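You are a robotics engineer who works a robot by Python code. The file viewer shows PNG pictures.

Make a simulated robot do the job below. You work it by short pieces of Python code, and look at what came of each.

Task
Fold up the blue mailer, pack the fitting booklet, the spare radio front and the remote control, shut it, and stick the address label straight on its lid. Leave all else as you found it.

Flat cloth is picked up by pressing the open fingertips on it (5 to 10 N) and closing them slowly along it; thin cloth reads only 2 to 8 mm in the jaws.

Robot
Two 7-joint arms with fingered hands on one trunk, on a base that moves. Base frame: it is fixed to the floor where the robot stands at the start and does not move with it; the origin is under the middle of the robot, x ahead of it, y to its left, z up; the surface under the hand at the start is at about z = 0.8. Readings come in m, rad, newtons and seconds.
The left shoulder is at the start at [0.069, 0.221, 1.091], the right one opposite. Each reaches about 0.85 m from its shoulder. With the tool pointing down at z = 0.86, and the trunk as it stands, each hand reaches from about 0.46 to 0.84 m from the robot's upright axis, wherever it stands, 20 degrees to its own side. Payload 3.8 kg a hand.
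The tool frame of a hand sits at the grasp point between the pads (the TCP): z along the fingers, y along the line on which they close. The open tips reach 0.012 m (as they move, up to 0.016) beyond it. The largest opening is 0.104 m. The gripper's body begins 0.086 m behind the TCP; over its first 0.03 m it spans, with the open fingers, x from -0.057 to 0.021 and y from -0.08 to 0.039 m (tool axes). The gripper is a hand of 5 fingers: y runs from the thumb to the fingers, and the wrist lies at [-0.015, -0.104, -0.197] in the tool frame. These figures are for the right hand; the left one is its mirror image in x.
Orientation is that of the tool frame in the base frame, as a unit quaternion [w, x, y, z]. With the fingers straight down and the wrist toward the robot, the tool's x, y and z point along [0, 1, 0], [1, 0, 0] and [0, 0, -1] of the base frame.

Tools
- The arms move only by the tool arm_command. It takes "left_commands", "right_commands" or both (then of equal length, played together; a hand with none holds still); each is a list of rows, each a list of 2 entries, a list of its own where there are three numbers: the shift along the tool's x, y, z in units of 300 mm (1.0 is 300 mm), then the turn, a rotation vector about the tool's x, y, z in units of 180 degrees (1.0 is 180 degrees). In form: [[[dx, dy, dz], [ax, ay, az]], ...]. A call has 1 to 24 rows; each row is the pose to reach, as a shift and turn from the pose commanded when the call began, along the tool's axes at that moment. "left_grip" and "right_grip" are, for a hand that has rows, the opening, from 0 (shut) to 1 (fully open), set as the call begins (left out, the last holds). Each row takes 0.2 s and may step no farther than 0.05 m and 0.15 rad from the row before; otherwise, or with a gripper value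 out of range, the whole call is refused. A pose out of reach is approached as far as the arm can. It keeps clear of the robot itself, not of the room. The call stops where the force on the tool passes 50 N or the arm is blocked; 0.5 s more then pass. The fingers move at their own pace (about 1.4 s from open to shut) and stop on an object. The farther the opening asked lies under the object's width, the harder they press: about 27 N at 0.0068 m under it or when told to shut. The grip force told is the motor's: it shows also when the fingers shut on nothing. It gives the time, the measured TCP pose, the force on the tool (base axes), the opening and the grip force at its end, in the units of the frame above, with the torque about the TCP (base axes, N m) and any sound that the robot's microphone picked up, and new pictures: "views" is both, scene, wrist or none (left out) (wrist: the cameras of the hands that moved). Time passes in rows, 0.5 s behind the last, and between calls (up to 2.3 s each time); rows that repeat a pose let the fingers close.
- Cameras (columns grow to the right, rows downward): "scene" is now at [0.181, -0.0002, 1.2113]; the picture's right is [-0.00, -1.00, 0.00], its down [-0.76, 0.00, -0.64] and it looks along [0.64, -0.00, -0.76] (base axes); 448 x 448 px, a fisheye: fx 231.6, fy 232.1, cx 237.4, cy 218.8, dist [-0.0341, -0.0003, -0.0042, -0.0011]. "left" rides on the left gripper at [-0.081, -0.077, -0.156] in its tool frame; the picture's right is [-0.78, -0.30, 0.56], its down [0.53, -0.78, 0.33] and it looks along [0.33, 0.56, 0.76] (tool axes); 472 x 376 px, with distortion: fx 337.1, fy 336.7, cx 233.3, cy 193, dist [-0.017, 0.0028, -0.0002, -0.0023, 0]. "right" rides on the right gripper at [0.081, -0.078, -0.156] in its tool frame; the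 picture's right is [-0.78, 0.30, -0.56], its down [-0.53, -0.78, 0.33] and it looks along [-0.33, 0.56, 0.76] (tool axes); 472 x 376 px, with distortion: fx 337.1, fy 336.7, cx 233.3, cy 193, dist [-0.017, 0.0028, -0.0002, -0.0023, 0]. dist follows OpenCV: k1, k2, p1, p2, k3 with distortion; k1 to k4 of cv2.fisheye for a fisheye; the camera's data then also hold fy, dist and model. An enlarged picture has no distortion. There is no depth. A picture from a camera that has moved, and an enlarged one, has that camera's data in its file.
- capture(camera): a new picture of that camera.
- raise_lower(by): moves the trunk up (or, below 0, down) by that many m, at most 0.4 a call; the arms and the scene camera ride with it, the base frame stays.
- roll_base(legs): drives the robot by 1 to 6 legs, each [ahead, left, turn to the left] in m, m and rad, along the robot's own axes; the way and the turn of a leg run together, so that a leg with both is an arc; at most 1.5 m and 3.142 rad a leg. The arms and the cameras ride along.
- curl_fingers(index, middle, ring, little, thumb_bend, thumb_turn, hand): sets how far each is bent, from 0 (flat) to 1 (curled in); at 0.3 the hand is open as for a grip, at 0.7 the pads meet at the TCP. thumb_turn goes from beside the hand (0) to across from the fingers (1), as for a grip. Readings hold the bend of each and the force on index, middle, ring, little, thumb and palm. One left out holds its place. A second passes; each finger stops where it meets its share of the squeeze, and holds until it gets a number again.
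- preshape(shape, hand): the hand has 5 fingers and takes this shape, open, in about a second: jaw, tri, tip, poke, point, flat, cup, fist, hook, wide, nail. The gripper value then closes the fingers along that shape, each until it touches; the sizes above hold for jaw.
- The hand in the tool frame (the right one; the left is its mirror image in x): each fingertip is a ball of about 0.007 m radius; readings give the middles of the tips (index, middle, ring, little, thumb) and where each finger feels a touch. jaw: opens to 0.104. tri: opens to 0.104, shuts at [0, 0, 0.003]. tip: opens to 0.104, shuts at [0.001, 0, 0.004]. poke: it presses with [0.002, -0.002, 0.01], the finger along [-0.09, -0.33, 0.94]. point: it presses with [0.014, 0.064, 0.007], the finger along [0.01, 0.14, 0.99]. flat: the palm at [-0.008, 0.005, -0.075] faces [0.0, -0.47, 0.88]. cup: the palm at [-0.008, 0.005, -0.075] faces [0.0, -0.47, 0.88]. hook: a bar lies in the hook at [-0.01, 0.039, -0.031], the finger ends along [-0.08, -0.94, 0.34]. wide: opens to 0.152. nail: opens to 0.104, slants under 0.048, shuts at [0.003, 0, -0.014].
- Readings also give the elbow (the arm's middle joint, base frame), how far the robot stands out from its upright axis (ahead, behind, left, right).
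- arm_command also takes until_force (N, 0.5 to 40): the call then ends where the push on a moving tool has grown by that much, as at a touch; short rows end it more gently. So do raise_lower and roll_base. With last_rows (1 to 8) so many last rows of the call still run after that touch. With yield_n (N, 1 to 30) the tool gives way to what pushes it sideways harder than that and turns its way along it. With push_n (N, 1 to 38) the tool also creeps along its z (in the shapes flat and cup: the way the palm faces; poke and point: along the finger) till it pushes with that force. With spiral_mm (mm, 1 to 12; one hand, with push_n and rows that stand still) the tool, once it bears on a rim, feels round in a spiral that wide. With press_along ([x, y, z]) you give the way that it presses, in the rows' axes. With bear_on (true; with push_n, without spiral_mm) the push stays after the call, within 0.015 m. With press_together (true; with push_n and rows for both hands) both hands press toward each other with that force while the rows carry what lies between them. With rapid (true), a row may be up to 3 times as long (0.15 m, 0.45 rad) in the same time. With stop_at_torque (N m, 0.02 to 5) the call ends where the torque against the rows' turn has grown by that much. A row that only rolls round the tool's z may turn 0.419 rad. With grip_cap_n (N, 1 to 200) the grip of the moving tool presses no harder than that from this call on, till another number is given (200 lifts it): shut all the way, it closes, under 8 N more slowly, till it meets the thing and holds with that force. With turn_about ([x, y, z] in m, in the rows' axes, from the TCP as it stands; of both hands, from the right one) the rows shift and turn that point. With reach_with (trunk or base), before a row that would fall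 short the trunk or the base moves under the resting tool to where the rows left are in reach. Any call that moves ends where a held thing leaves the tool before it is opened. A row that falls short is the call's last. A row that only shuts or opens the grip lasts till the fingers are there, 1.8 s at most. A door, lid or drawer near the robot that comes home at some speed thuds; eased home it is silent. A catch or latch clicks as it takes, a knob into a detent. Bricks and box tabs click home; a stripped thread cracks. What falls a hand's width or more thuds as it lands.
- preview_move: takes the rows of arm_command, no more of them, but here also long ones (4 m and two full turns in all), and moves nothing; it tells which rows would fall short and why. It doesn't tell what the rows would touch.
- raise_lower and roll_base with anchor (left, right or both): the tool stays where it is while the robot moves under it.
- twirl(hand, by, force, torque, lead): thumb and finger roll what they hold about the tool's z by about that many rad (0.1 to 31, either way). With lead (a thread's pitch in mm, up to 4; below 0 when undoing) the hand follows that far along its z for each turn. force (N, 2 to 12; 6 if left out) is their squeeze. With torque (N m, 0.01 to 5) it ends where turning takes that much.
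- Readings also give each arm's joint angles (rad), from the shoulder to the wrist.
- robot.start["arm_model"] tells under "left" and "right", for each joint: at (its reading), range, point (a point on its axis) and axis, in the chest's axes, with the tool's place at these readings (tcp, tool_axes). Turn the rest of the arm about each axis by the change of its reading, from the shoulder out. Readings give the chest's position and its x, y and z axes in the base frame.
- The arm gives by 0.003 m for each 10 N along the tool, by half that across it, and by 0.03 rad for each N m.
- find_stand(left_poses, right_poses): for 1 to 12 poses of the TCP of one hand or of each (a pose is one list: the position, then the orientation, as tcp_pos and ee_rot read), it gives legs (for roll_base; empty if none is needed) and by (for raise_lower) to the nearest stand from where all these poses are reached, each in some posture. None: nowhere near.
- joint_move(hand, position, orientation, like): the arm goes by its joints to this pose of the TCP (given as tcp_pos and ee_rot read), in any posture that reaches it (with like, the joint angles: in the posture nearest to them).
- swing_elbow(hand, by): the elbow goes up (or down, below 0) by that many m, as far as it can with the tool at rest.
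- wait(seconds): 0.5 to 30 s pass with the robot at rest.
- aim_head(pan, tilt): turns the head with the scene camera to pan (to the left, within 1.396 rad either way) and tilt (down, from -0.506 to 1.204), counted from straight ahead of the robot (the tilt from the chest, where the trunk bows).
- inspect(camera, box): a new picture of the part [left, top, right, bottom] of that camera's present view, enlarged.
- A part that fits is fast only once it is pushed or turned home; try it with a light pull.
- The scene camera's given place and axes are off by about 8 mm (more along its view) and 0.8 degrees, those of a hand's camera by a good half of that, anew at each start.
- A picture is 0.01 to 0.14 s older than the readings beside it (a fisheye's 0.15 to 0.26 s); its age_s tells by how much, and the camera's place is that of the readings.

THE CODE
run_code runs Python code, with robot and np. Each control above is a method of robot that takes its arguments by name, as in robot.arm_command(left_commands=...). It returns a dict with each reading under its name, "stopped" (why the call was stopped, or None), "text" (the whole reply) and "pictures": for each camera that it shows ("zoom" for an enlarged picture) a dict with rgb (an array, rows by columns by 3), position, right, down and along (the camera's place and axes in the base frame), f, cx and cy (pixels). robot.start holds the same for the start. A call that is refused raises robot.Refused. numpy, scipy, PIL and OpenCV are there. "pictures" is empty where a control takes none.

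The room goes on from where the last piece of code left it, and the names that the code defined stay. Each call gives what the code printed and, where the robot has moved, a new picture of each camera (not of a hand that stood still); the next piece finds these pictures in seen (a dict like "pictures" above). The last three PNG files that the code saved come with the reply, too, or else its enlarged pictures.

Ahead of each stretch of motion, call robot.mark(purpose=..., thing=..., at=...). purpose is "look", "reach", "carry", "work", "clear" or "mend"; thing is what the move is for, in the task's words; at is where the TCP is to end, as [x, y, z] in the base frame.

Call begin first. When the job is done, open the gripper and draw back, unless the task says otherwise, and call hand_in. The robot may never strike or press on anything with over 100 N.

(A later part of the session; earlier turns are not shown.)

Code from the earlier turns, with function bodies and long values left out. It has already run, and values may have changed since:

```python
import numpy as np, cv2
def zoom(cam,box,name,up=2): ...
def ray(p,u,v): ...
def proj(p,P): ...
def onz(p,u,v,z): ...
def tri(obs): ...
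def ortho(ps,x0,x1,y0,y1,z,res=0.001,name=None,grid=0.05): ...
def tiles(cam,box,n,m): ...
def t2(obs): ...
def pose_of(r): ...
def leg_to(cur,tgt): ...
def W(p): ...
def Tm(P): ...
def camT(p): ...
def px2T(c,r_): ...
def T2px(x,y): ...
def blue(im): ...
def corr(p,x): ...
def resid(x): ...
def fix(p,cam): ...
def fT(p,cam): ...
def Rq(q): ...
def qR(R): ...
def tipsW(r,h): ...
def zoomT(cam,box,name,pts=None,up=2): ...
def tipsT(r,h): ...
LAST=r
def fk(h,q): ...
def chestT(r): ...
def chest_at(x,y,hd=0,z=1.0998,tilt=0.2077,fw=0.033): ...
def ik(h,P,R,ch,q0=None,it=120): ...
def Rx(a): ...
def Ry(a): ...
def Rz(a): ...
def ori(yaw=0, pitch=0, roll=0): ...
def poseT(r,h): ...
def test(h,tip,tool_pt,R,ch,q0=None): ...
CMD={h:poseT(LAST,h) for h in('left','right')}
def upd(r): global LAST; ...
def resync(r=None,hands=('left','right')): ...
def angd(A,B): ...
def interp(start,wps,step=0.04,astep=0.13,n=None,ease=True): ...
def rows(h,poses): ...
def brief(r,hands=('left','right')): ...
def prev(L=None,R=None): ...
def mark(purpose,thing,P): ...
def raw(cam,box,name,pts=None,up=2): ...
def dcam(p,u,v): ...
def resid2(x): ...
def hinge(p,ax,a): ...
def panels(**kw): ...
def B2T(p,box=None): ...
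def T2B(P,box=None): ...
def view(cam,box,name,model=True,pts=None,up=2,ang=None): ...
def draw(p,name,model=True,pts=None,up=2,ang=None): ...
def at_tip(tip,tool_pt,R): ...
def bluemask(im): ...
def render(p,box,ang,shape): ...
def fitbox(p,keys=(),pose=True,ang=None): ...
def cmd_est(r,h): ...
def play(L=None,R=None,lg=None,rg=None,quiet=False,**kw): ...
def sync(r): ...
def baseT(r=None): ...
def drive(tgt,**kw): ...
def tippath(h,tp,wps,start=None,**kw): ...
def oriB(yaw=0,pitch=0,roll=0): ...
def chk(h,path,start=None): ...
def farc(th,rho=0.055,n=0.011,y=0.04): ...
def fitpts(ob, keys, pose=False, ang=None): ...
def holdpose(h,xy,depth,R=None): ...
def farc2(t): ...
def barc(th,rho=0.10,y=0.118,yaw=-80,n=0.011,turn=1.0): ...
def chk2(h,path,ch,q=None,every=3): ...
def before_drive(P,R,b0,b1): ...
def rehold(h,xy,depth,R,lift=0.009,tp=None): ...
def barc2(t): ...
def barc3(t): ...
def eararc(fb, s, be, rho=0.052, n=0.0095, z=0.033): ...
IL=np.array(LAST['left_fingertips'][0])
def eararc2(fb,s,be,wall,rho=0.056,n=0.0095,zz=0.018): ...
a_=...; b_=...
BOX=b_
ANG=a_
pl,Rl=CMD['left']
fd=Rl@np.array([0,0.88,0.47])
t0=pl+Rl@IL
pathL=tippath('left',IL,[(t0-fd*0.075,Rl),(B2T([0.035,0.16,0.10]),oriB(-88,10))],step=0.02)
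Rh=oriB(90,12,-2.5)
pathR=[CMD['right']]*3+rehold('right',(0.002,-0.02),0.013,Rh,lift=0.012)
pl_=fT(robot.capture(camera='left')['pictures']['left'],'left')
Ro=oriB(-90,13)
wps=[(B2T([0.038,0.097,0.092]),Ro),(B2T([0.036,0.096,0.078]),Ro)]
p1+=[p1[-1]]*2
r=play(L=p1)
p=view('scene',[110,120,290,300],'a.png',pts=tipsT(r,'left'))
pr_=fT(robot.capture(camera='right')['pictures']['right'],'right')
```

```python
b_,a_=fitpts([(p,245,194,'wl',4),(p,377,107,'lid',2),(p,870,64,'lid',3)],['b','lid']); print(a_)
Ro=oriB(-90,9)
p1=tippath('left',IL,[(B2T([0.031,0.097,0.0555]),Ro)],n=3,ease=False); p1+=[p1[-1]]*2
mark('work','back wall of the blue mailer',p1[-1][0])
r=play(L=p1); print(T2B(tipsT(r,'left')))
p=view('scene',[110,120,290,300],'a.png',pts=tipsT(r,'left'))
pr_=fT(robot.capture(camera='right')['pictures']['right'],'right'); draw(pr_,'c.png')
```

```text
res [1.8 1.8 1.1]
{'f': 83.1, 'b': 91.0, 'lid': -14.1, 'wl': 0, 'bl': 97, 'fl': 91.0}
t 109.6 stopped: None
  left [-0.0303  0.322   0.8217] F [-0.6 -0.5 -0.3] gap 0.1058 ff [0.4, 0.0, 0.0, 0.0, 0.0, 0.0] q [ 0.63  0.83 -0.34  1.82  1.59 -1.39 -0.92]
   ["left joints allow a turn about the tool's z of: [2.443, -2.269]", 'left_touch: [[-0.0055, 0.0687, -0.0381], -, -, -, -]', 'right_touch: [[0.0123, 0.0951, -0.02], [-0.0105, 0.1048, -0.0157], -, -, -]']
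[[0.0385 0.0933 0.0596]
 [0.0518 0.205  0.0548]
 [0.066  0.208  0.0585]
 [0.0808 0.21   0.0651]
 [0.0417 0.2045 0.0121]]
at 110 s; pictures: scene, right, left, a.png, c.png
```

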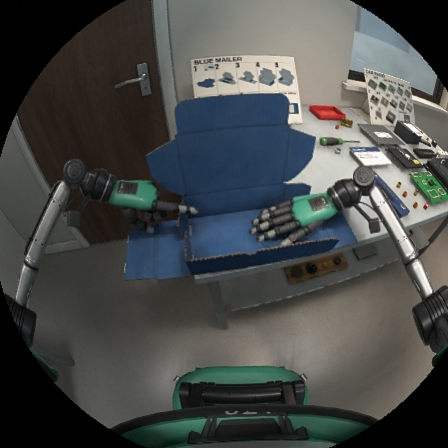

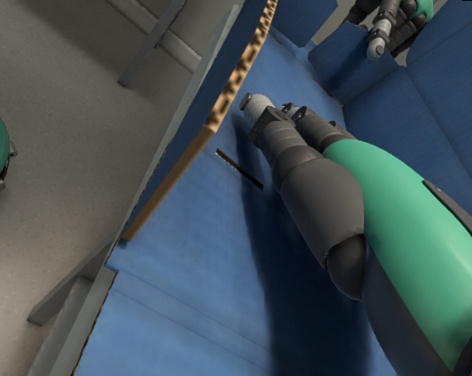

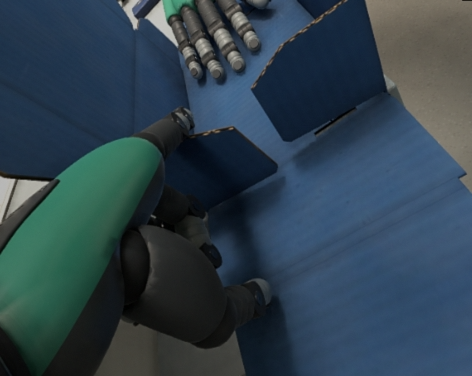

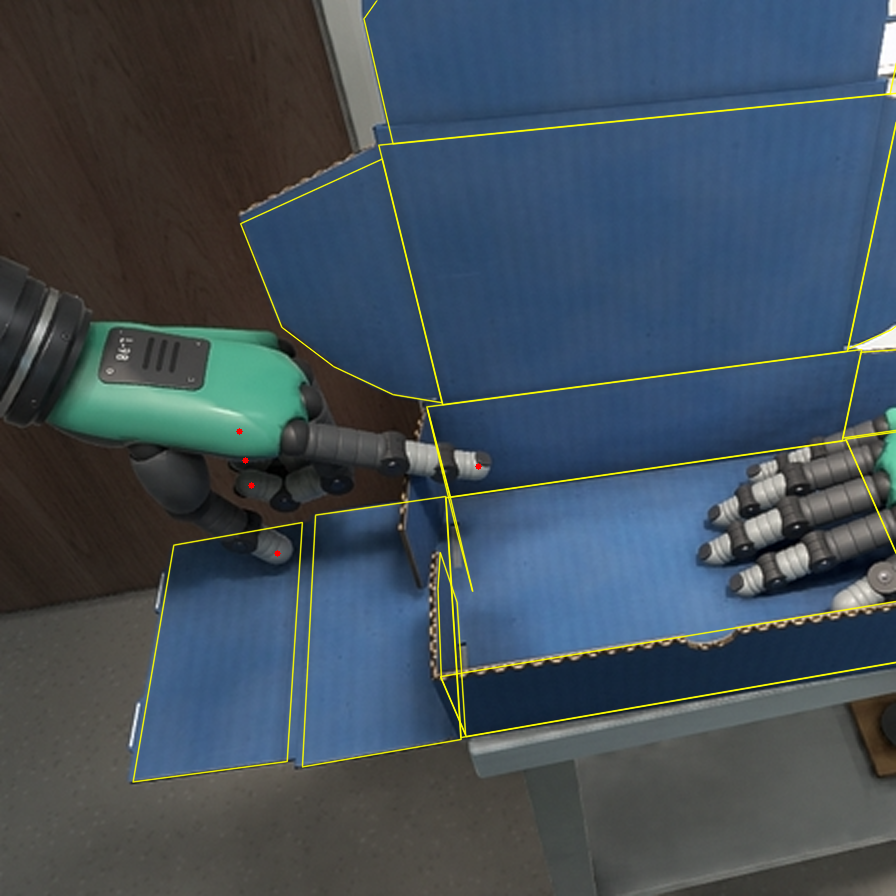

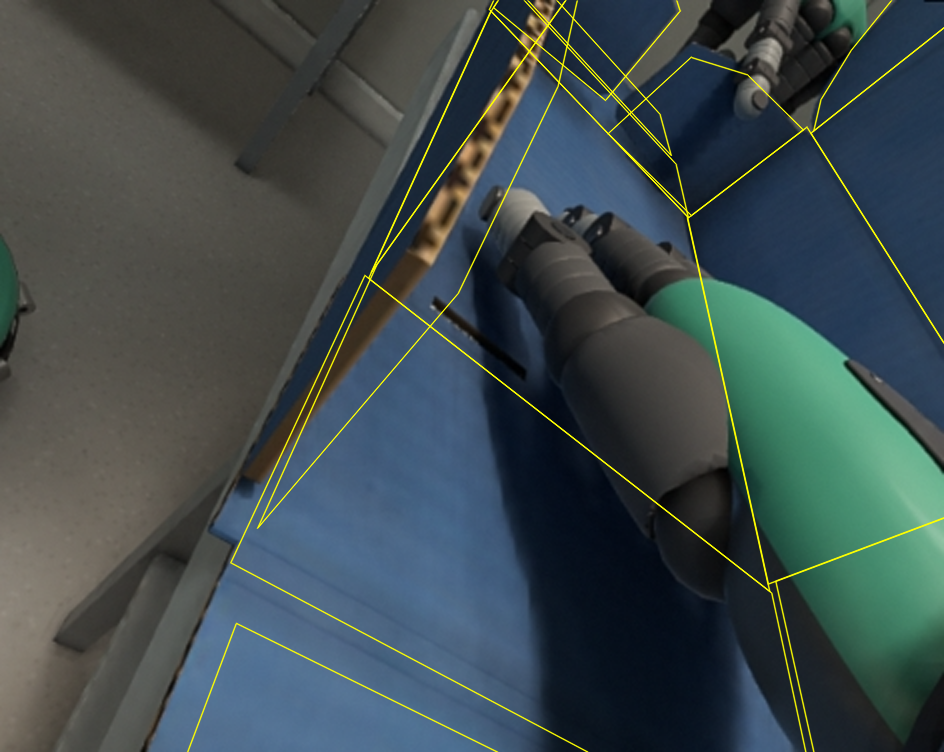

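```python
Ro=oriB(-90,5)
p1=tippath('left',IL,[(B2T([0.03,0.092,0.08]),Ro),(B2T([0.022,0.15,0.085]),oriB(-90,0))],step=0.02)
mark('clear','back left ear of the blue mailer',p1[-1][0])
r=play(L=p1); print(T2B(tipsT(r,'left')))
ANG.update(b=88,bl=85,lid=0)
p=view('scene',[110,120,290,300],'a.png',pts=tipsT(r,'left'))
pl_=fT(robot.capture(camera='left')['pictures']['left'],'left'); draw(pl_,'b.png')
```

```text
off target left [-0.0012  0.0016 -0.003 ] 0.007
t 111.2 stopped: None
  left [-0.0375  0.3817  0.8642] F [-0.4  0.7 -0.6] gap 0.1015 ff [0.1, 0.0, 0.0, 0.1, 0.0, 0.1] q [ 0.68  0.97 -0.28  1.89  1.62 -1.54 -0.84]
   ["left joints allow a turn about the tool's z of: [2.443, -2.094]", 'right_touch: [[0.0116, 0.0944, -0.0202], [-0.0098, 0.1044, -0.0162], -, -, -]']
[[0.0213 0.1511 0.0827]
 [0.0424 0.2585 0.1001]
 [0.0565 0.2609 0.1044]
 [0.0713 0.2619 0.1113]
 [0.0326 0.2648 0.0578]]
at 111 s; pictures: scene, right, left, a.png, b.png
```

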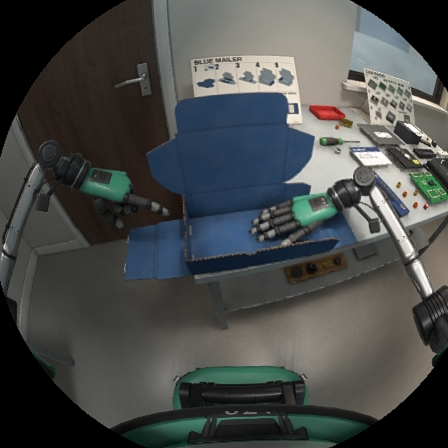

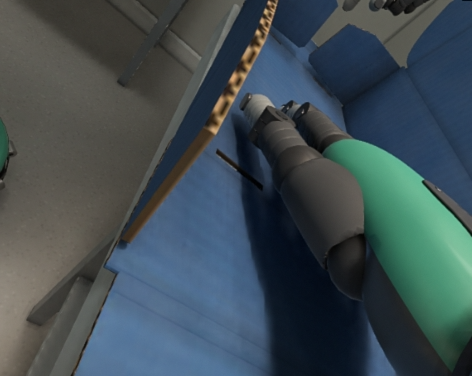

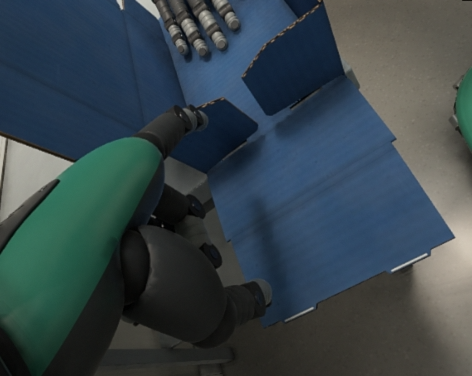

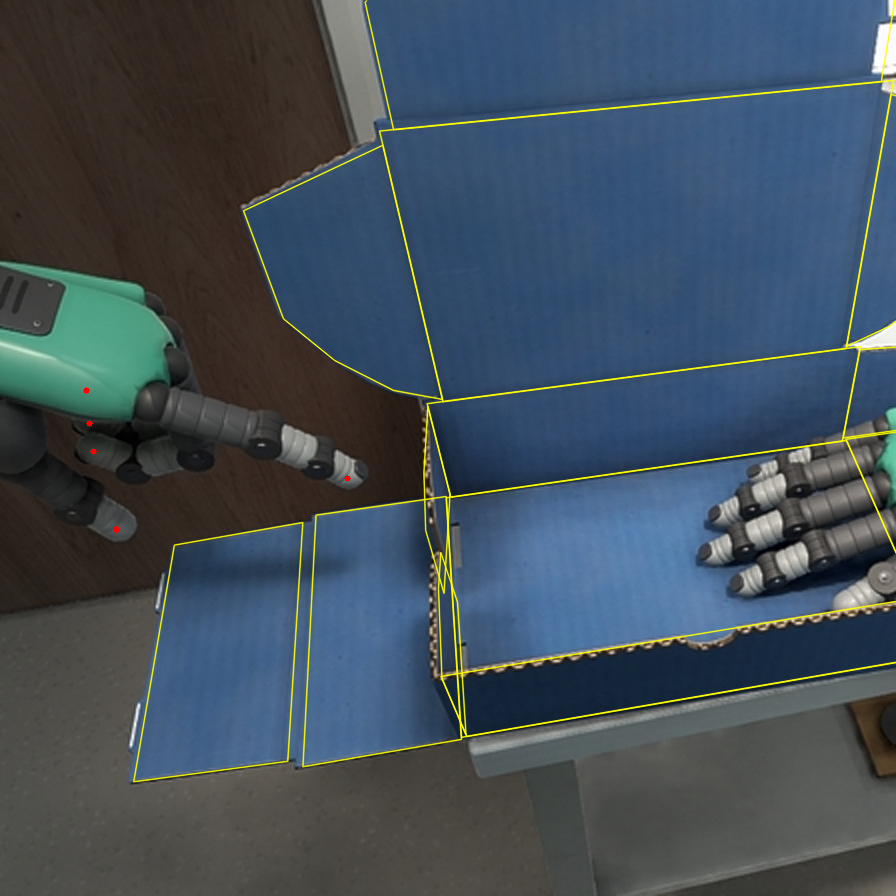

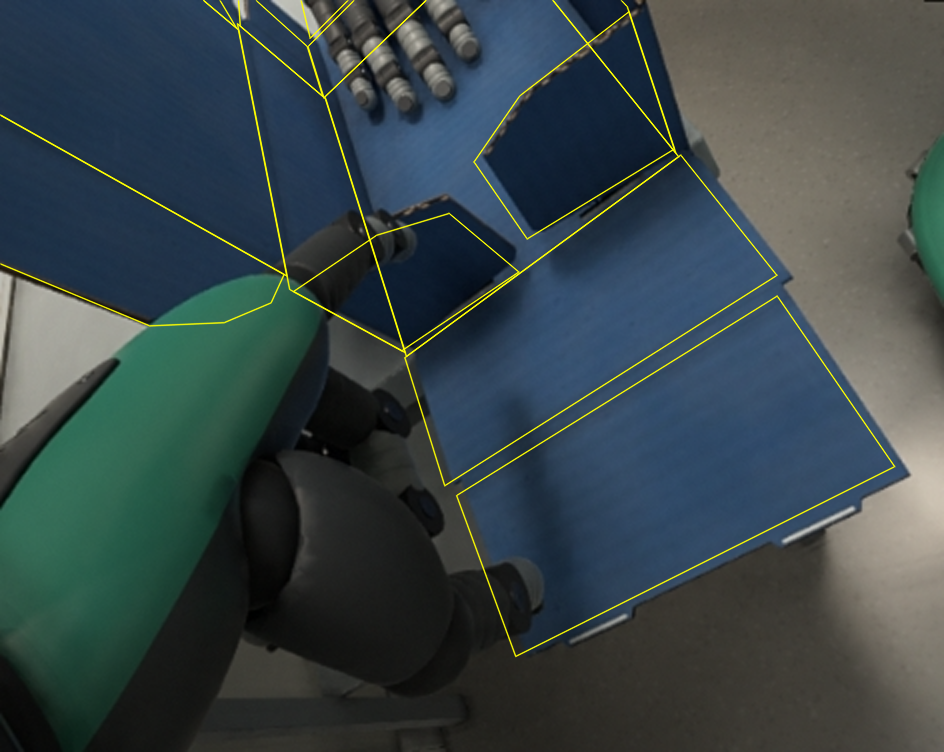

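```python
ANG.update(b=88,bl=87)
r=robot.preshape(shape='jaw',hand='left'); upd(r)
JT={'left':np.array([0.011,0.033,0.005]),'right':np.array([-0.011,0.033,0.005])}
def sidept(s,u,z,x=0.003): return B2T([x,s*(0.118-u),z])
def arc1(al,rho=0.119): a=np.radians(al); return (-rho*np.cos(a),rho*np.sin(a))
def arc2(g,s_=0.05,n=0.01):
    g=np.radians(g); return (0.007*np.sin(g/2)+s_*np.sin(g)-n*np.cos(g),0.072+0.007*np.cos(g/2)+s_*np.cos(g)+n*np.sin(g))
wps=[(B2T([0.01,0.285,0.05]),oriB(-88,30)),(B2T([0.003,0.305,-0.005]),oriB(-86,65)),(B2T([0.003,0.285,-0.034]),oriB(-85,82)),(sidept(1,-0.12,-0.034),oriB(-85,85))]
pA=tippath('left',JT['left'],wps,step=0.035)
wps=[(sidept(1,*arc1(al)),oriB(np.interp(al,[0,60],[-85,-90]),np.interp(al,[10,50,99],[85,62,40]))) for al in list(range(-10,91,10))+[99]]
wps+=[(sidept(1,*arc2(g)),oriB(-90,th)) for g,th in((45,36),(60,32),(75,26),(90,20))]
pB=tippath('left',JT['left'],wps,start=pA[-1],step=0.017,astep=0.1)
chk('left',pA); chk('left',pA+pB); prev(L=pA); 
mark('reach','left side of the blue mailer',pA[-1][0])
r=play(L=pA,lg=0.51); print(r['left_fingertips']); print(T2B(tipsT(r,'left')))
p=view('scene',[40,120,290,330],'a.png',pts=tipsT(r,'left')); prev(L=pB)
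```

```text
left 14 rows; max step 0.034 ang 0.125 ikerr 0.0003 q [ 0.32  0.36  0.13  0.9   2.43 -1.89 -1.94] elbow [-0.35  0.54  0.82] wrist [-0.07  0.59  0.65]
left 34 rows; max step 0.034 ang 0.125 ikerr 0.0003 q [ 0.66  0.81 -0.42  2.05  1.64 -1.2  -0.69] elbow [-0.27  0.62  0.92] wrist [-0.06  0.4   1.03]
every row is in reach
left fingertips at the last pose, as now bent (base frame): [[0.611, 0.931, 0.797], [0.628, 0.925, 0.79], [0.645, 0.925, 0.787], [0.662, 0.938, 0.789], [0.619, 0.941, 0.68]]
  off target left [-0.0019 -0.0004  0.0025] 0.008
t 115.4 stopped: None
  left [-0.0799  0.3831  0.7393] F [ 0.1 -0.6 -0.2] gap 0.0529 ff [0.0, 0.1, 0.1, 0.1, 0.0, 0.0] q [ 0.3   0.34  0.16  0.93  2.4  -1.88 -1.92]
   ["left joints allow a turn about the tool's z of: [0.873, -5.061]", 'right_touch: [[0.0119, 0.0954, -0.0204], [-0.01, 0.1051, -0.0161], -, -, -]']
[[-0.0057, 0.0333, 0.004], [0.0105, 0.0335, 0.004], [0.0276, 0.0336, 0.0003], [0.0431, 0.0363, -0.0116], [0.0003, -0.0351, 0.0032]]
[[-0.0156  0.237  -0.0311]
 [ 0.0006  0.2383 -0.0309]
 [ 0.0173  0.2433 -0.0305]
 [ 0.0318  0.2561 -0.0268]
 [-0.0104  0.2444 -0.0991]]
every row is in reach
left fingertips at the last pose, as now bent (base frame): [[0.563, 0.765, 0.89], [0.579, 0.76, 0.89], [0.595, 0.756, 0.895], [0.61, 0.753, 0.906], [0.587, 0.825, 0.868]]
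at 115 s; pictures: scene, left, a.png
```

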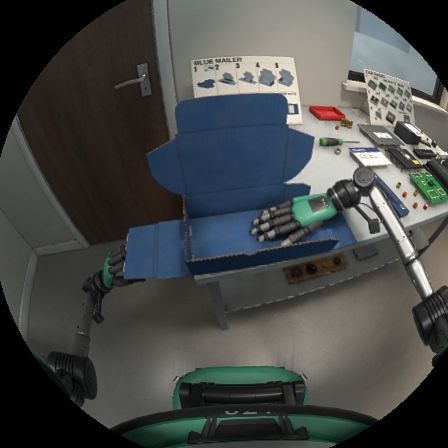

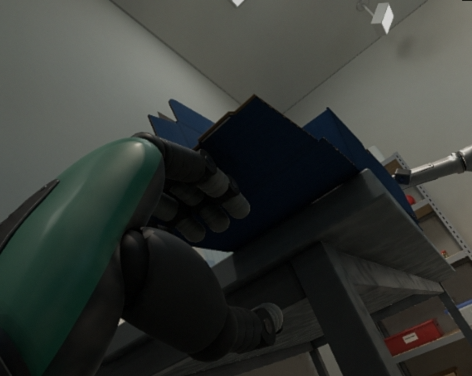

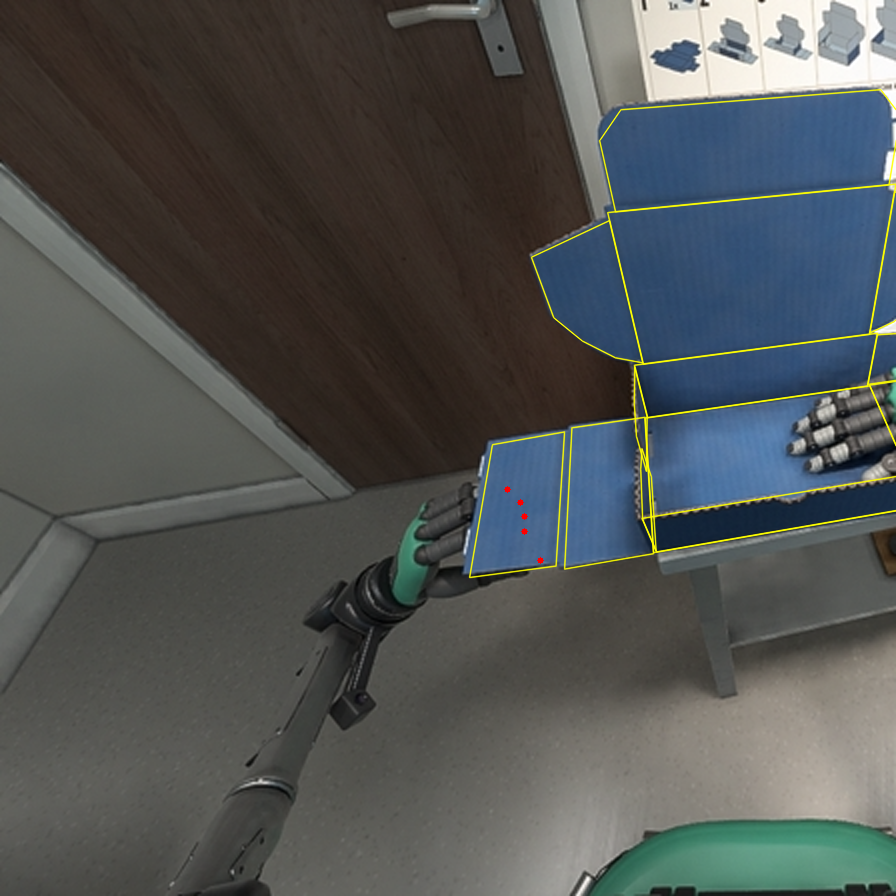

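```python
wps=[(sidept(1,*arc1(al)),oriB(np.interp(al,[0,60],[-85,-90]),np.interp(al,[10,50,99],[85,62,40]))) for al in list(range(-10,91,10))+[99]]
wps+=[(sidept(1,*arc2(45)),oriB(-90,36))]
pB=tippath('left',JT['left'],wps,step=0.017,astep=0.1)
mark('work','left side of the blue mailer',pB[-1][0])
r=play(L=pB); brief(r,('right',)); print(T2B(tipsT(r,'left')))
ANG.update(sl=90,pl=22,il=23)
p=view('scene',[90,120,290,320],'a.png',pts=tipsT(r,'left'))
pl_=fT(robot.capture(camera='left')['pictures']['left'],'left'); draw(pl_,'b.png')
pr_=fT(robot.capture(camera='right')['pictures']['right'],'right'); draw(pr_,'c.png')
```

```text
off target left [ 0.0037 -0.0006  0.0005] 0.003
t 119.3 stopped: None
  left [-0.0778  0.2552  0.9094] F [-0.4  2.3  0.1] gap 0.0527 ff [2.2, 0.0, 0.0, 0.0, 0.0, 0.1] q [ 0.43  0.76 -0.14  2.02  1.87 -1.18 -0.92]
   ["left joints allow a turn about the tool's z of: [2.618, -3.142]", 'left_touch: [[-0.0088, 0.0345, 0.0116], -, -, -, -]', 'right_touch: [[0.0119, 0.0953, -0.0206], [-0.0096, 0.1052, -0.0158], -, -, -]']
t 119.3 stopped: None
  right [-0.0856  0.0206  0.7606] F [ 0.8  0.3 17.5] gap 0.0 ff [4.7, 13.2, 0.1, 0.0, 0.1, 0.0] q [ 0.69  0.58 -0.44  1.55  1.59 -1.52 -1.34]
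   ["left joints allow a turn about the tool's z of: [2.618, -3.142]", 'left_touch: [[-0.0088, 0.0345, 0.0116], -, -, -, -]', 'right_touch: [[0.0119, 0.0953, -0.0206], [-0.0096, 0.1052, -0.0158], -, -, -]']
[[-0.0106  0.088   0.1226]
 [ 0.0063  0.0872  0.1227]
 [ 0.0234  0.0894  0.1257]
 [ 0.0388  0.0942  0.1369]
 [-0.0041  0.1431  0.0829]]
at 119 s; pictures: scene, right, left, a.png, b.png, c.png
```

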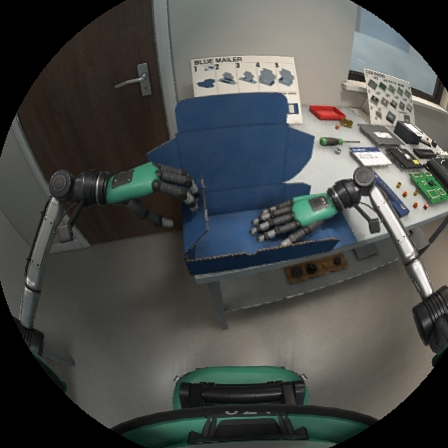

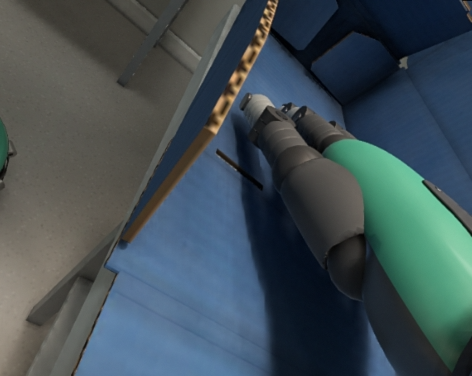

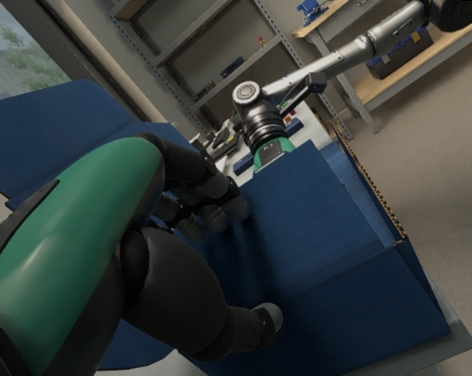

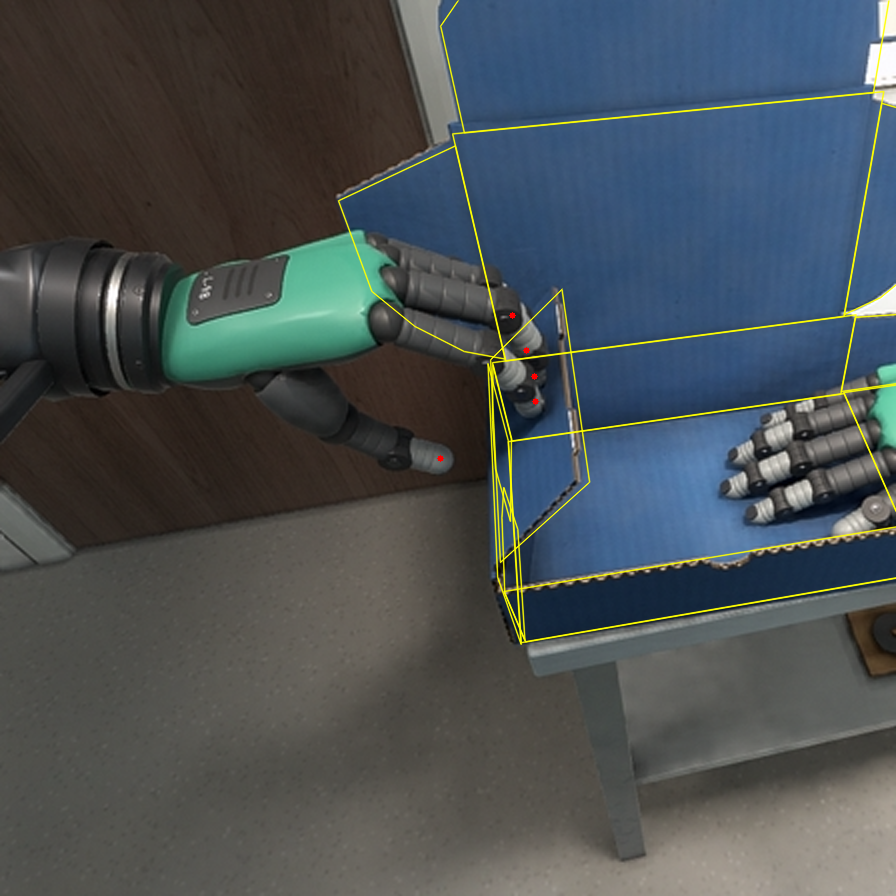

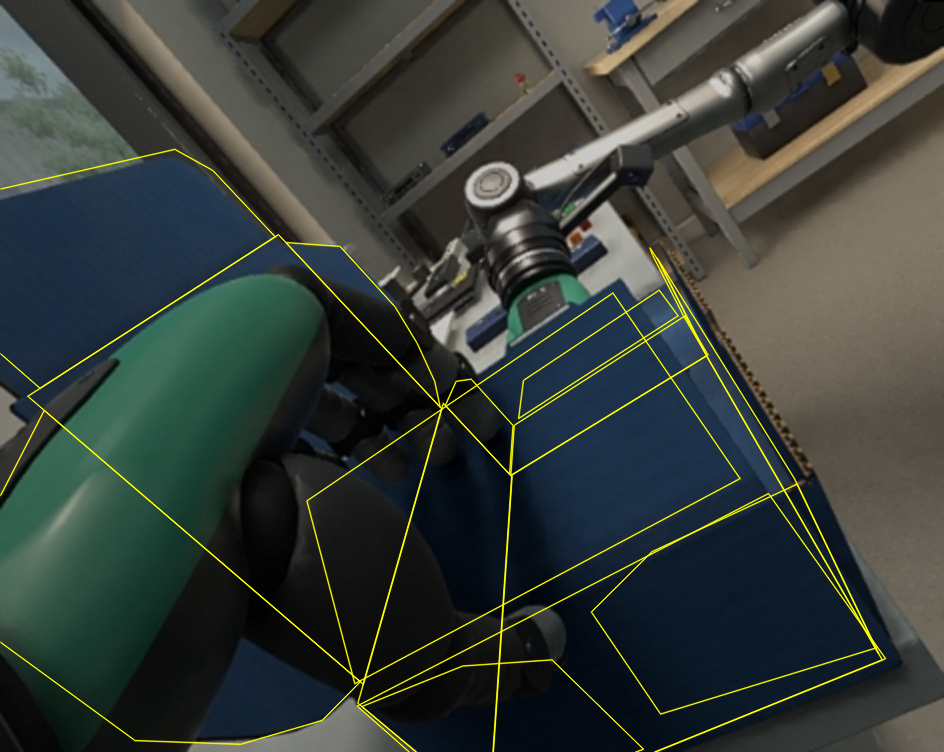

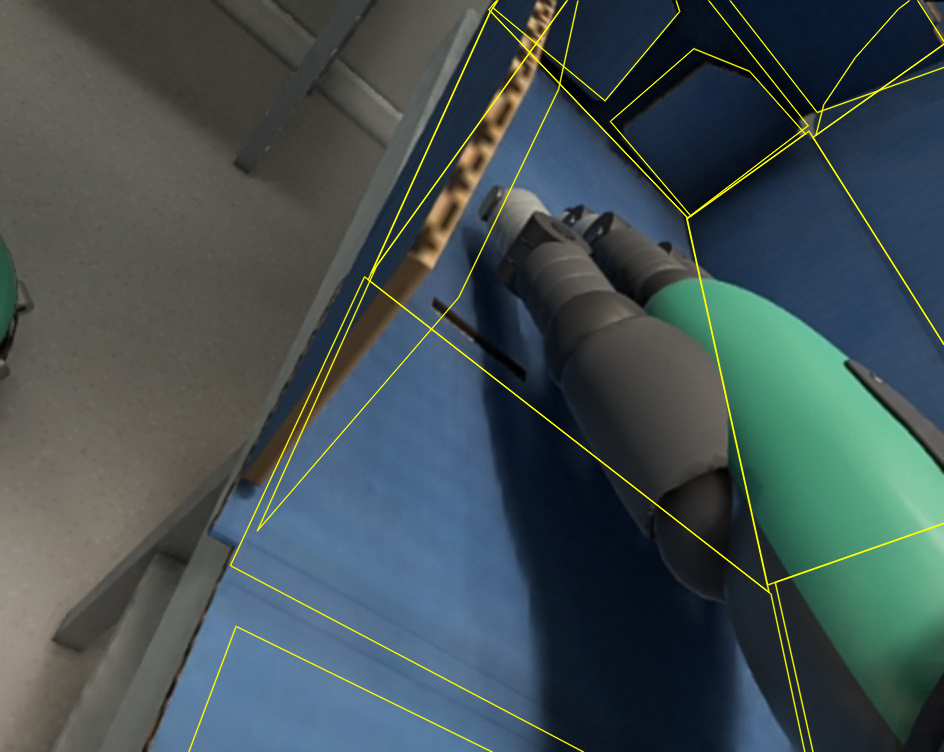

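```python
wps=[(sidept(1,*arc2(g)),oriB(-90,th)) for g,th in((60,32),(75,26),(90,20),(110,11),(128,5))]
pC=tippath('left',JT['left'],wps,step=0.011,astep=0.08)
mark('work','left side of the blue mailer',pC[-1][0])
r=play(L=pC); brief(r,('right',)); print(T2B(tipsT(r,'left')))
ANG.update(sl=90,pl=64,il=64)
p=view('scene',[110,140,270,300],'a.png',pts=tipsT(r,'left'))
pl_=fT(robot.capture(camera='left')['pictures']['left'],'left'); draw(pl_,'b.png',model=False)
pr_=view('right',[240,0,440,150],'c.png',model=False)
```

```text
t 121.6 stopped: None
  left [-0.0847  0.2384  0.8564] F [0.1 0.  0.9] gap 0.0535 ff [0.5, 1.4, 0.0, 0.1, 0.0, 0.1] q [ 0.79  0.76 -0.56  2.04  1.43 -1.37 -0.55]
   ["left joints allow a turn about the tool's z of: [2.793, -1.745]", 'left_touch: [[-0.0061, 0.0298, 0.0092], [0.0127, 0.0339, 0.0132], -, -, -]', 'right_touch: [[0.012, 0.095, -0.0195], [-0.0103, 0.1053, -0.016], -, -, -]']
t 121.6 stopped: None
  right [-0.0857  0.0204  0.7607] F [-0.3  0.2 17.9] gap 0.0959 ff [4.0, 13.9, 0.0, 0.0, 0.1, 0.0] q [ 0.69  0.58 -0.44  1.55  1.58 -1.52 -1.34]
   ["left joints allow a turn about the tool's z of: [2.793, -1.745]", 'left_touch: [[-0.0061, 0.0298, 0.0092], [0.0127, 0.0339, 0.0132], -, -, -]', 'right_touch: [[0.012, 0.095, -0.0195], [-0.0103, 0.1053, -0.016], -, -, -]']
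[[-0.0166  0.0651  0.0524]
 [ 0.0005  0.0641  0.051 ]
 [ 0.0169  0.0662  0.056 ]
 [ 0.0323  0.0646  0.0682]
 [-0.0104  0.1344  0.0468]]
at 122 s; pictures: scene, right, left, a.png, b.png, c.png
```

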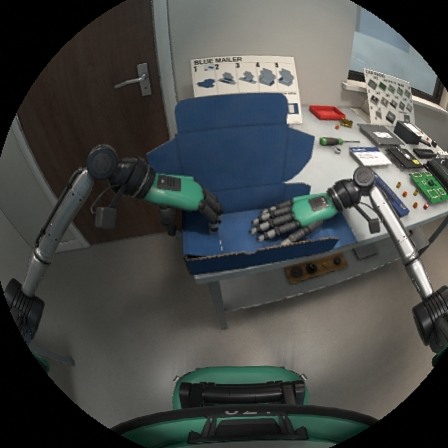

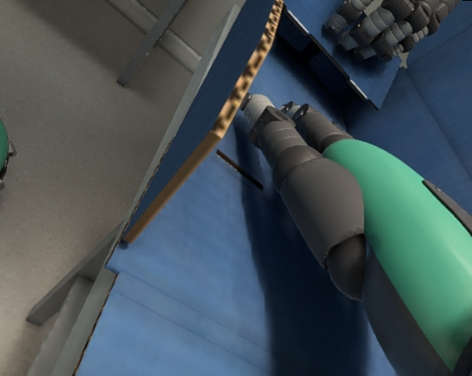

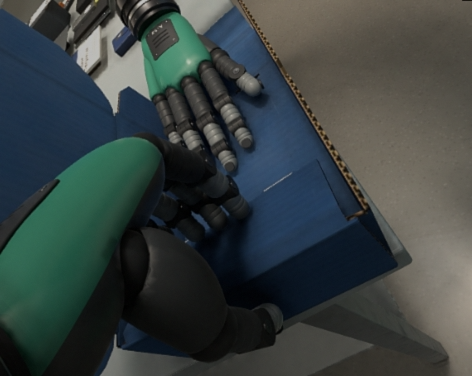

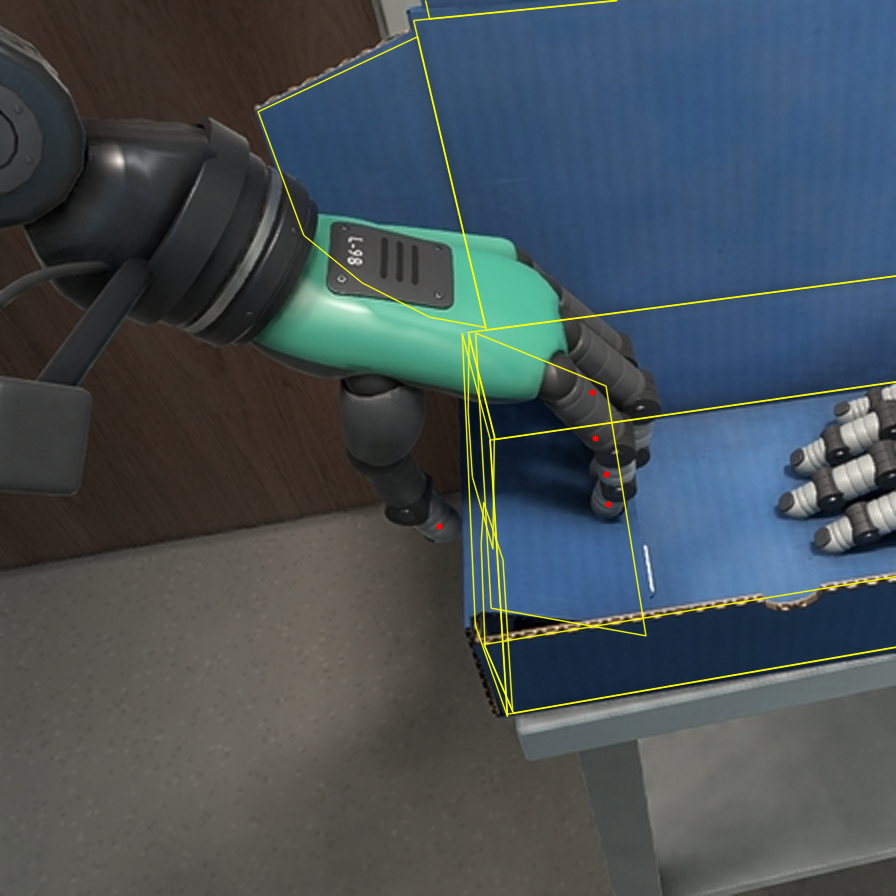

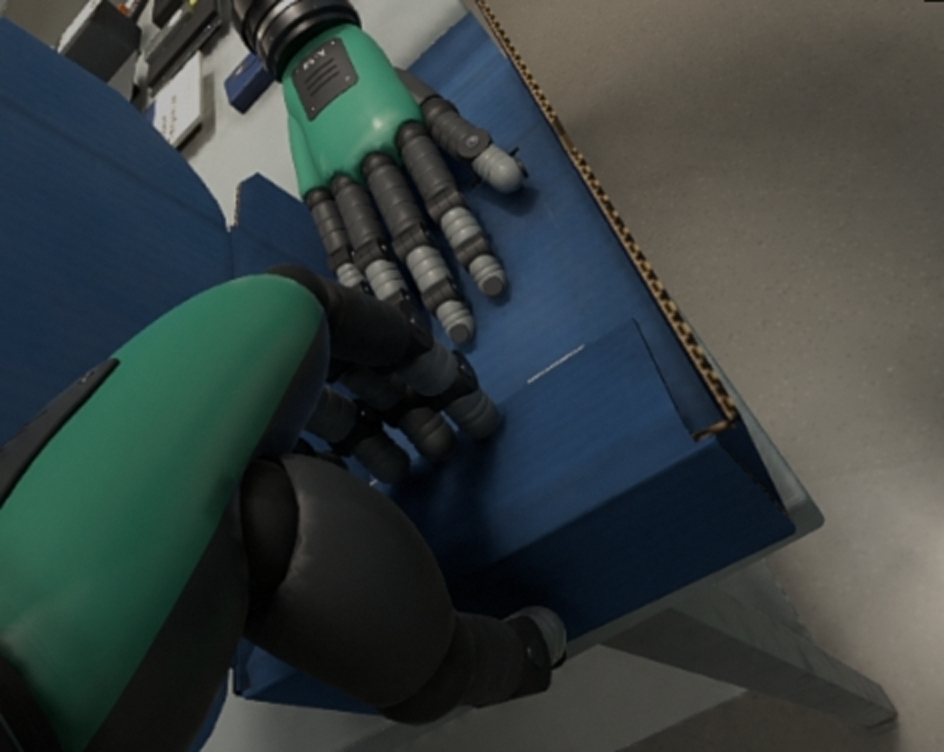

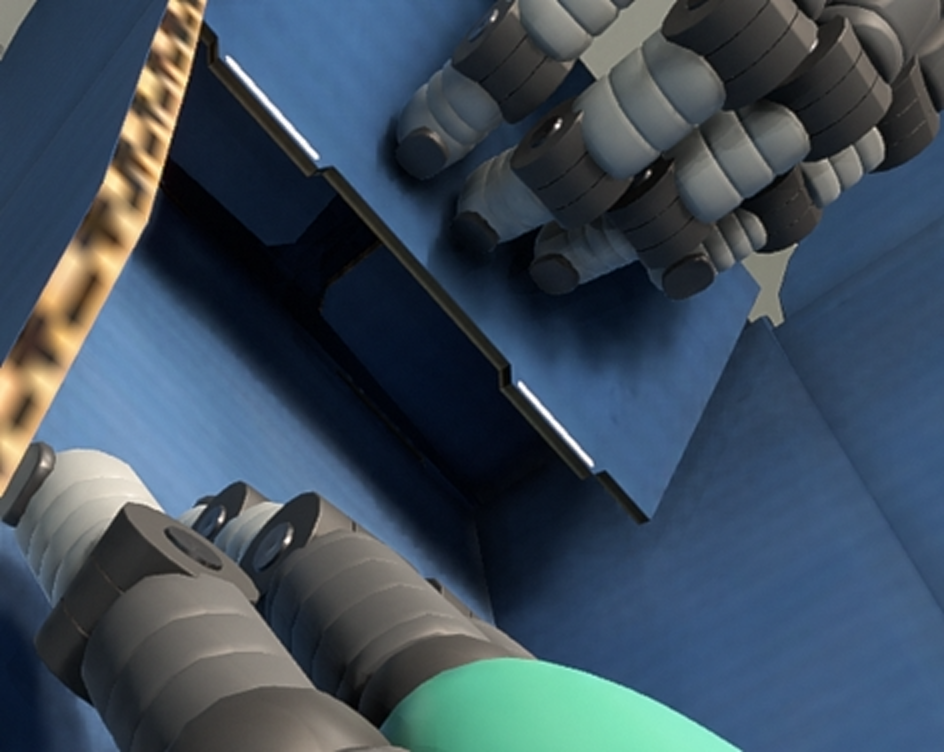

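```python
Ro=oriB(-90,1)
mark('work','left side of the blue mailer',B2T([-0.008,0.1145,0.028]))
r=play(L=interp(CMD['left'],[(B2T([-0.008,0.1075,0.036]),oriB(-90,2))],n=2,ease=False),lg=0.27)
print(T2B(tipsT(r,'left')))
r=play(L=interp(CMD['left'],[(B2T([-0.008,0.1145,0.028]),Ro)],n=2,ease=False)+[(B2T([-0.008,0.1145,0.028]),Ro)]*2,lg=0.0); brief(r,('right',)); print(T2B(tipsT(r,'left')),r['left_gripper_force'])
print([l for l in r['text'].split('\n') if 'sound' in l or 'click' in l or 'hear' in l])
ANG.update(sl=90,pl=90,il=90)
p=view('scene',[130,160,250,280],'a.png',model=False)
pl_=fT(robot.capture(camera='left')['pictures']['left'],'left'); draw(pl_,'b.png',model=False)
pr_=view('right',[240,0,440,150],'c.png',model=False)
```

```text
off target left [-0.0023  0.0004 -0.0016] 0.009
t 122.8 stopped: stopped in row 2 (left hand): the held thing left the tool; the commanded pose is now the measured one
  left [-0.084   0.2466  0.8376] F [ 0.4 -0.9  0.5] gap 0.0368 ff [1.7, 0.4, 0.1, 0.0, 1.6, 0.1] q [ 0.78  0.78 -0.58  2.04  1.4  -1.38 -0.55]
   ["left joints allow a turn about the tool's z of: [2.793, -1.745]", 'stopped in row 2 (left hand): the held thing left the tool; the commanded pose is now the measured one', 'left_touch: [[-0.0061, 0.0208, 0.007], [0.0113, 0.0212, 0.0065], -, -, [0.0, -0.0159, 0.0025]]', 'right_touch: [-, [-0.0094, 0.0993, -0.0085], -, -, -]']
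[[-0.0161  0.0818  0.0313]
 [ 0.0007  0.0805  0.0315]
 [ 0.0179  0.0839  0.0346]
 [ 0.0326  0.084   0.0476]
 [-0.0099  0.13    0.0308]]
t 124.7 stopped: None
  left [-0.0823  0.2508  0.8344] F [-4.3  0.4  9.1] gap 0.0234 ff [10.5, 5.0, 0.7, 0.0, 14.7, 0.0] q [ 0.78  0.78 -0.59  2.02  1.39 -1.39 -0.56]
   ["left joints allow a turn about the tool's z of: [2.793, -1.745]", 'left_touch: [[-0.0049, 0.0152, 0.0052], [0.0111, 0.0152, 0.005], [0.0281, 0.0148, 0.0011], -, [-0.0005, -0.0093, 0.0016]]', 'right_touch: [-, [-0.0113, 0.1023, -0.0119], -, -, -]']
t 124.7 stopped: None
  right [-0.0868  0.019   0.763 ] F [-0.1 -2.8  4.9] gap 0.0959 ff [0.1, 5.2, 0.0, 0.0, 0.1, 0.0] q [ 0.69  0.58 -0.43  1.54  1.6  -1.52 -1.35]
   ["left joints allow a turn about the tool's z of: [2.793, -1.745]", 'left_touch: [[-0.0049, 0.0152, 0.0052], [0.0111, 0.0152, 0.005], [0.0281, 0.0148, 0.0011], -, [-0.0005, -0.0093, 0.0016]]', 'right_touch: [-, [-0.0113, 0.1023, -0.0119], -, -, -]']
[[-0.0149  0.0936  0.027 ]
 [ 0.0018  0.0933  0.0287]
 [ 0.0197  0.0923  0.0314]
 [ 0.0335  0.096   0.0432]
 [-0.0101  0.1263  0.0291]] 21.5
[]
at 125 s; pictures: scene, left, a.png, b.png, c.png
```

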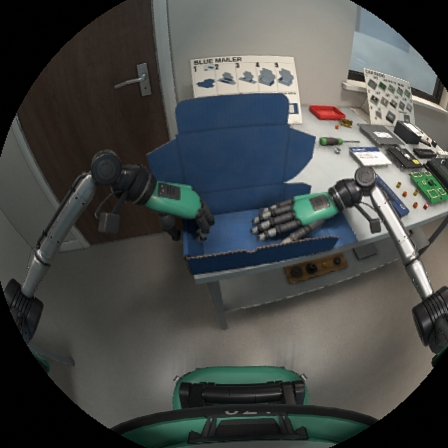

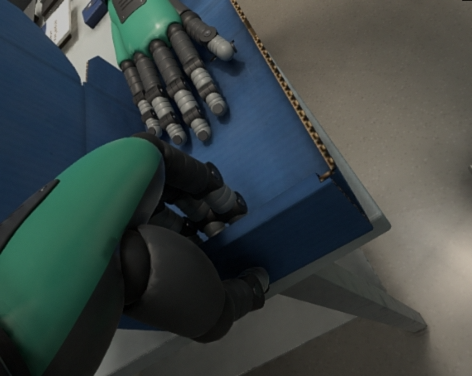

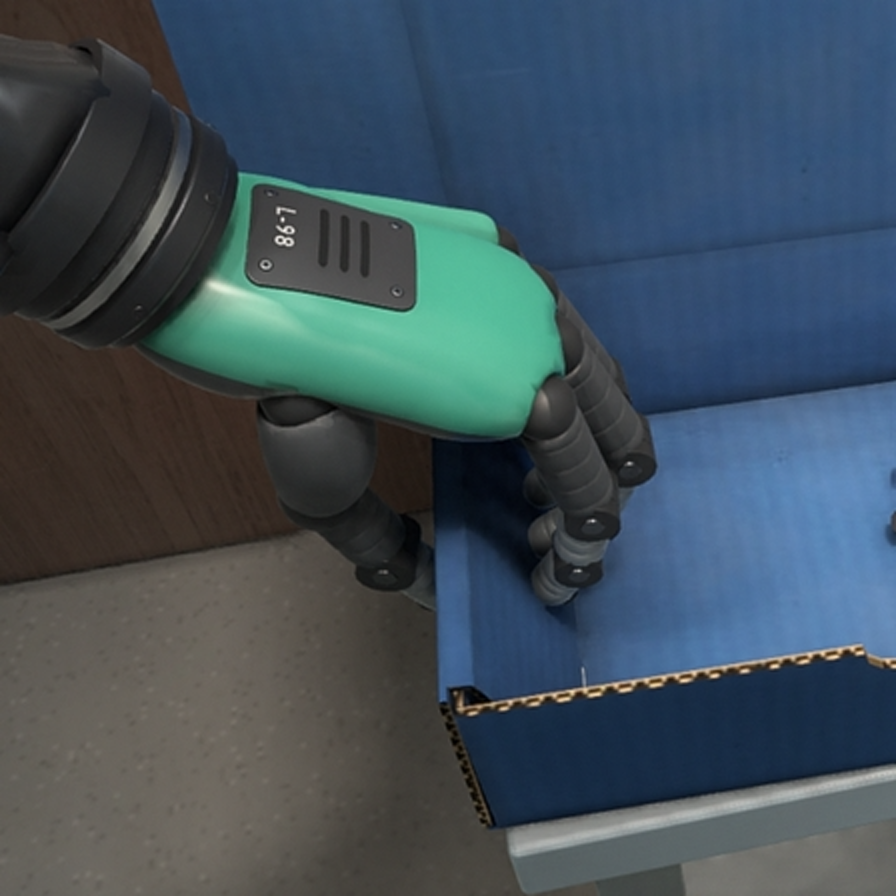

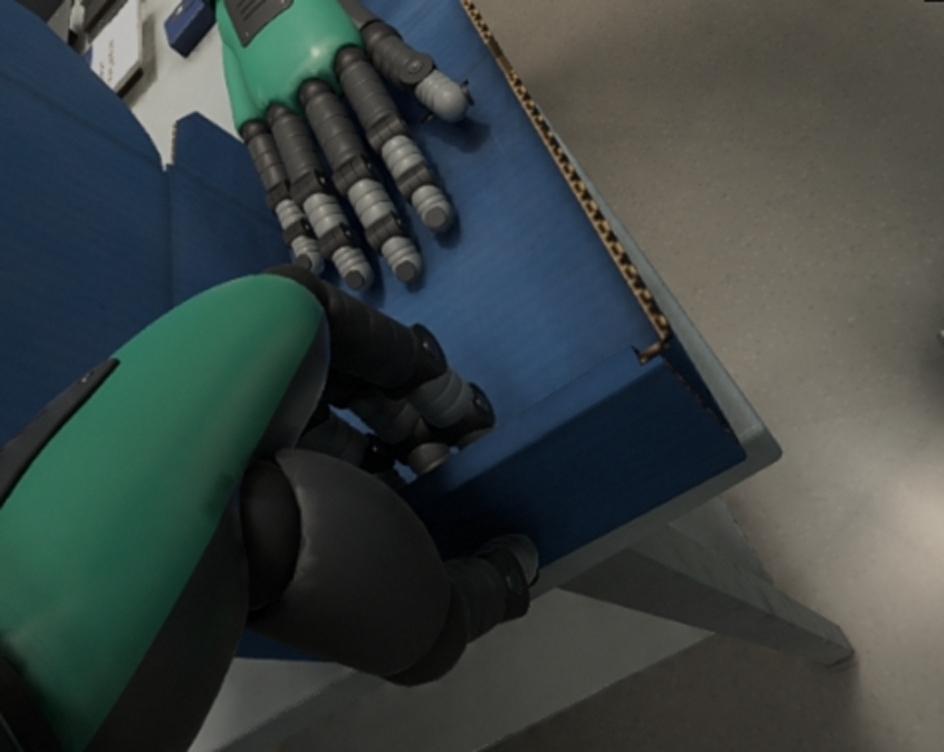

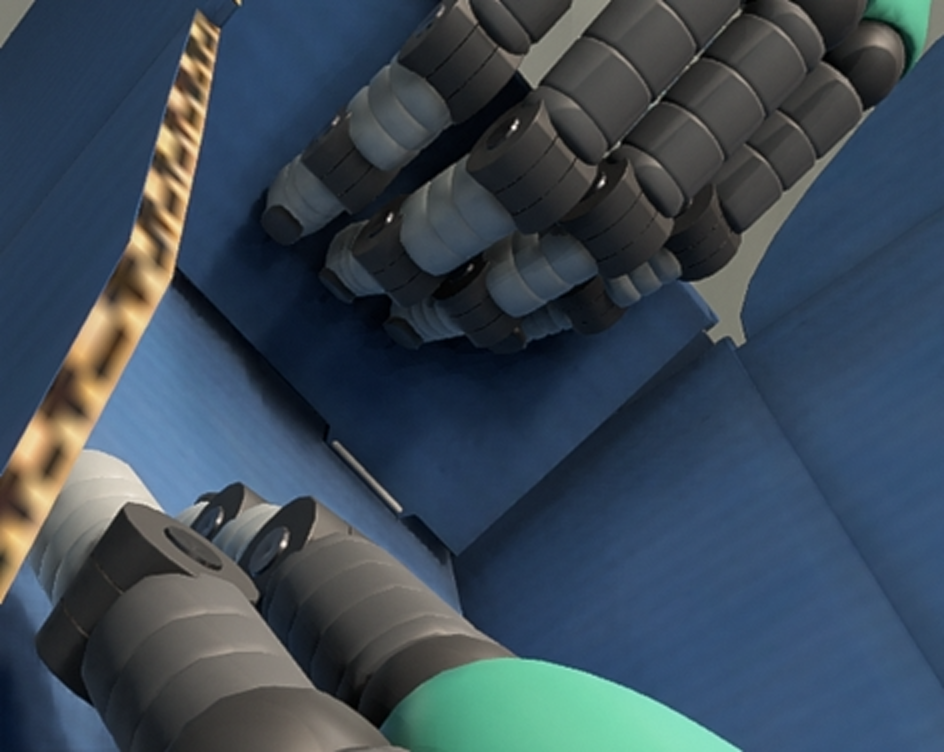

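```python
CMD['right']=cmd_est(LAST,'right')
pl,Rl=CMD['left']; print(T2B(pl),T2B(poseT(LAST,'left')[0]))
tg=pl+Rz(BOX[2])@np.array([-0.001,-0.001,0.004])
r=play(L=[(tg,Rl)]*4,lg=0.0); print(T2B(tipsT(r,'left')),r['left_gripper_force'])
print([l for l in r['text'].split('\n') if 'sound' in l or 'click' in l or 'hear' in l])
pr_=view('right',[240,0,440,150],'c.png',model=False)
```

```text
[-0.008   0.1145  0.028 ] [-0.0087  0.1121  0.0312]
t 125.8 stopped: None
  left [-0.0826  0.2516  0.8364] F [-0.2  2.5  2.8] gap 0.0197 ff [11.6, 5.4, 1.5, 0.0, 21.5, 0.0] q [ 0.78  0.78 -0.59  2.03  1.39 -1.4  -0.56]
   ["left joints allow a turn about the tool's z of: [2.793, -1.745]", 'left_touch: [[-0.0062, 0.0118, 0.0042], [0.0109, 0.0135, 0.0038], [0.0281, 0.0119, 0.0015], -, [0.0, -0.0091, 0.002]]', 'right_touch: [-, [-0.0102, 0.1039, -0.014], -, -, -]']
[[-0.0146  0.0968  0.0305]
 [ 0.0014  0.0964  0.0312]
 [ 0.0182  0.096   0.0341]
 [ 0.0332  0.0985  0.0451]
 [-0.0091  0.1269  0.0311]] 27.5
[]
at 126 s; pictures: scene, left, c.png
```

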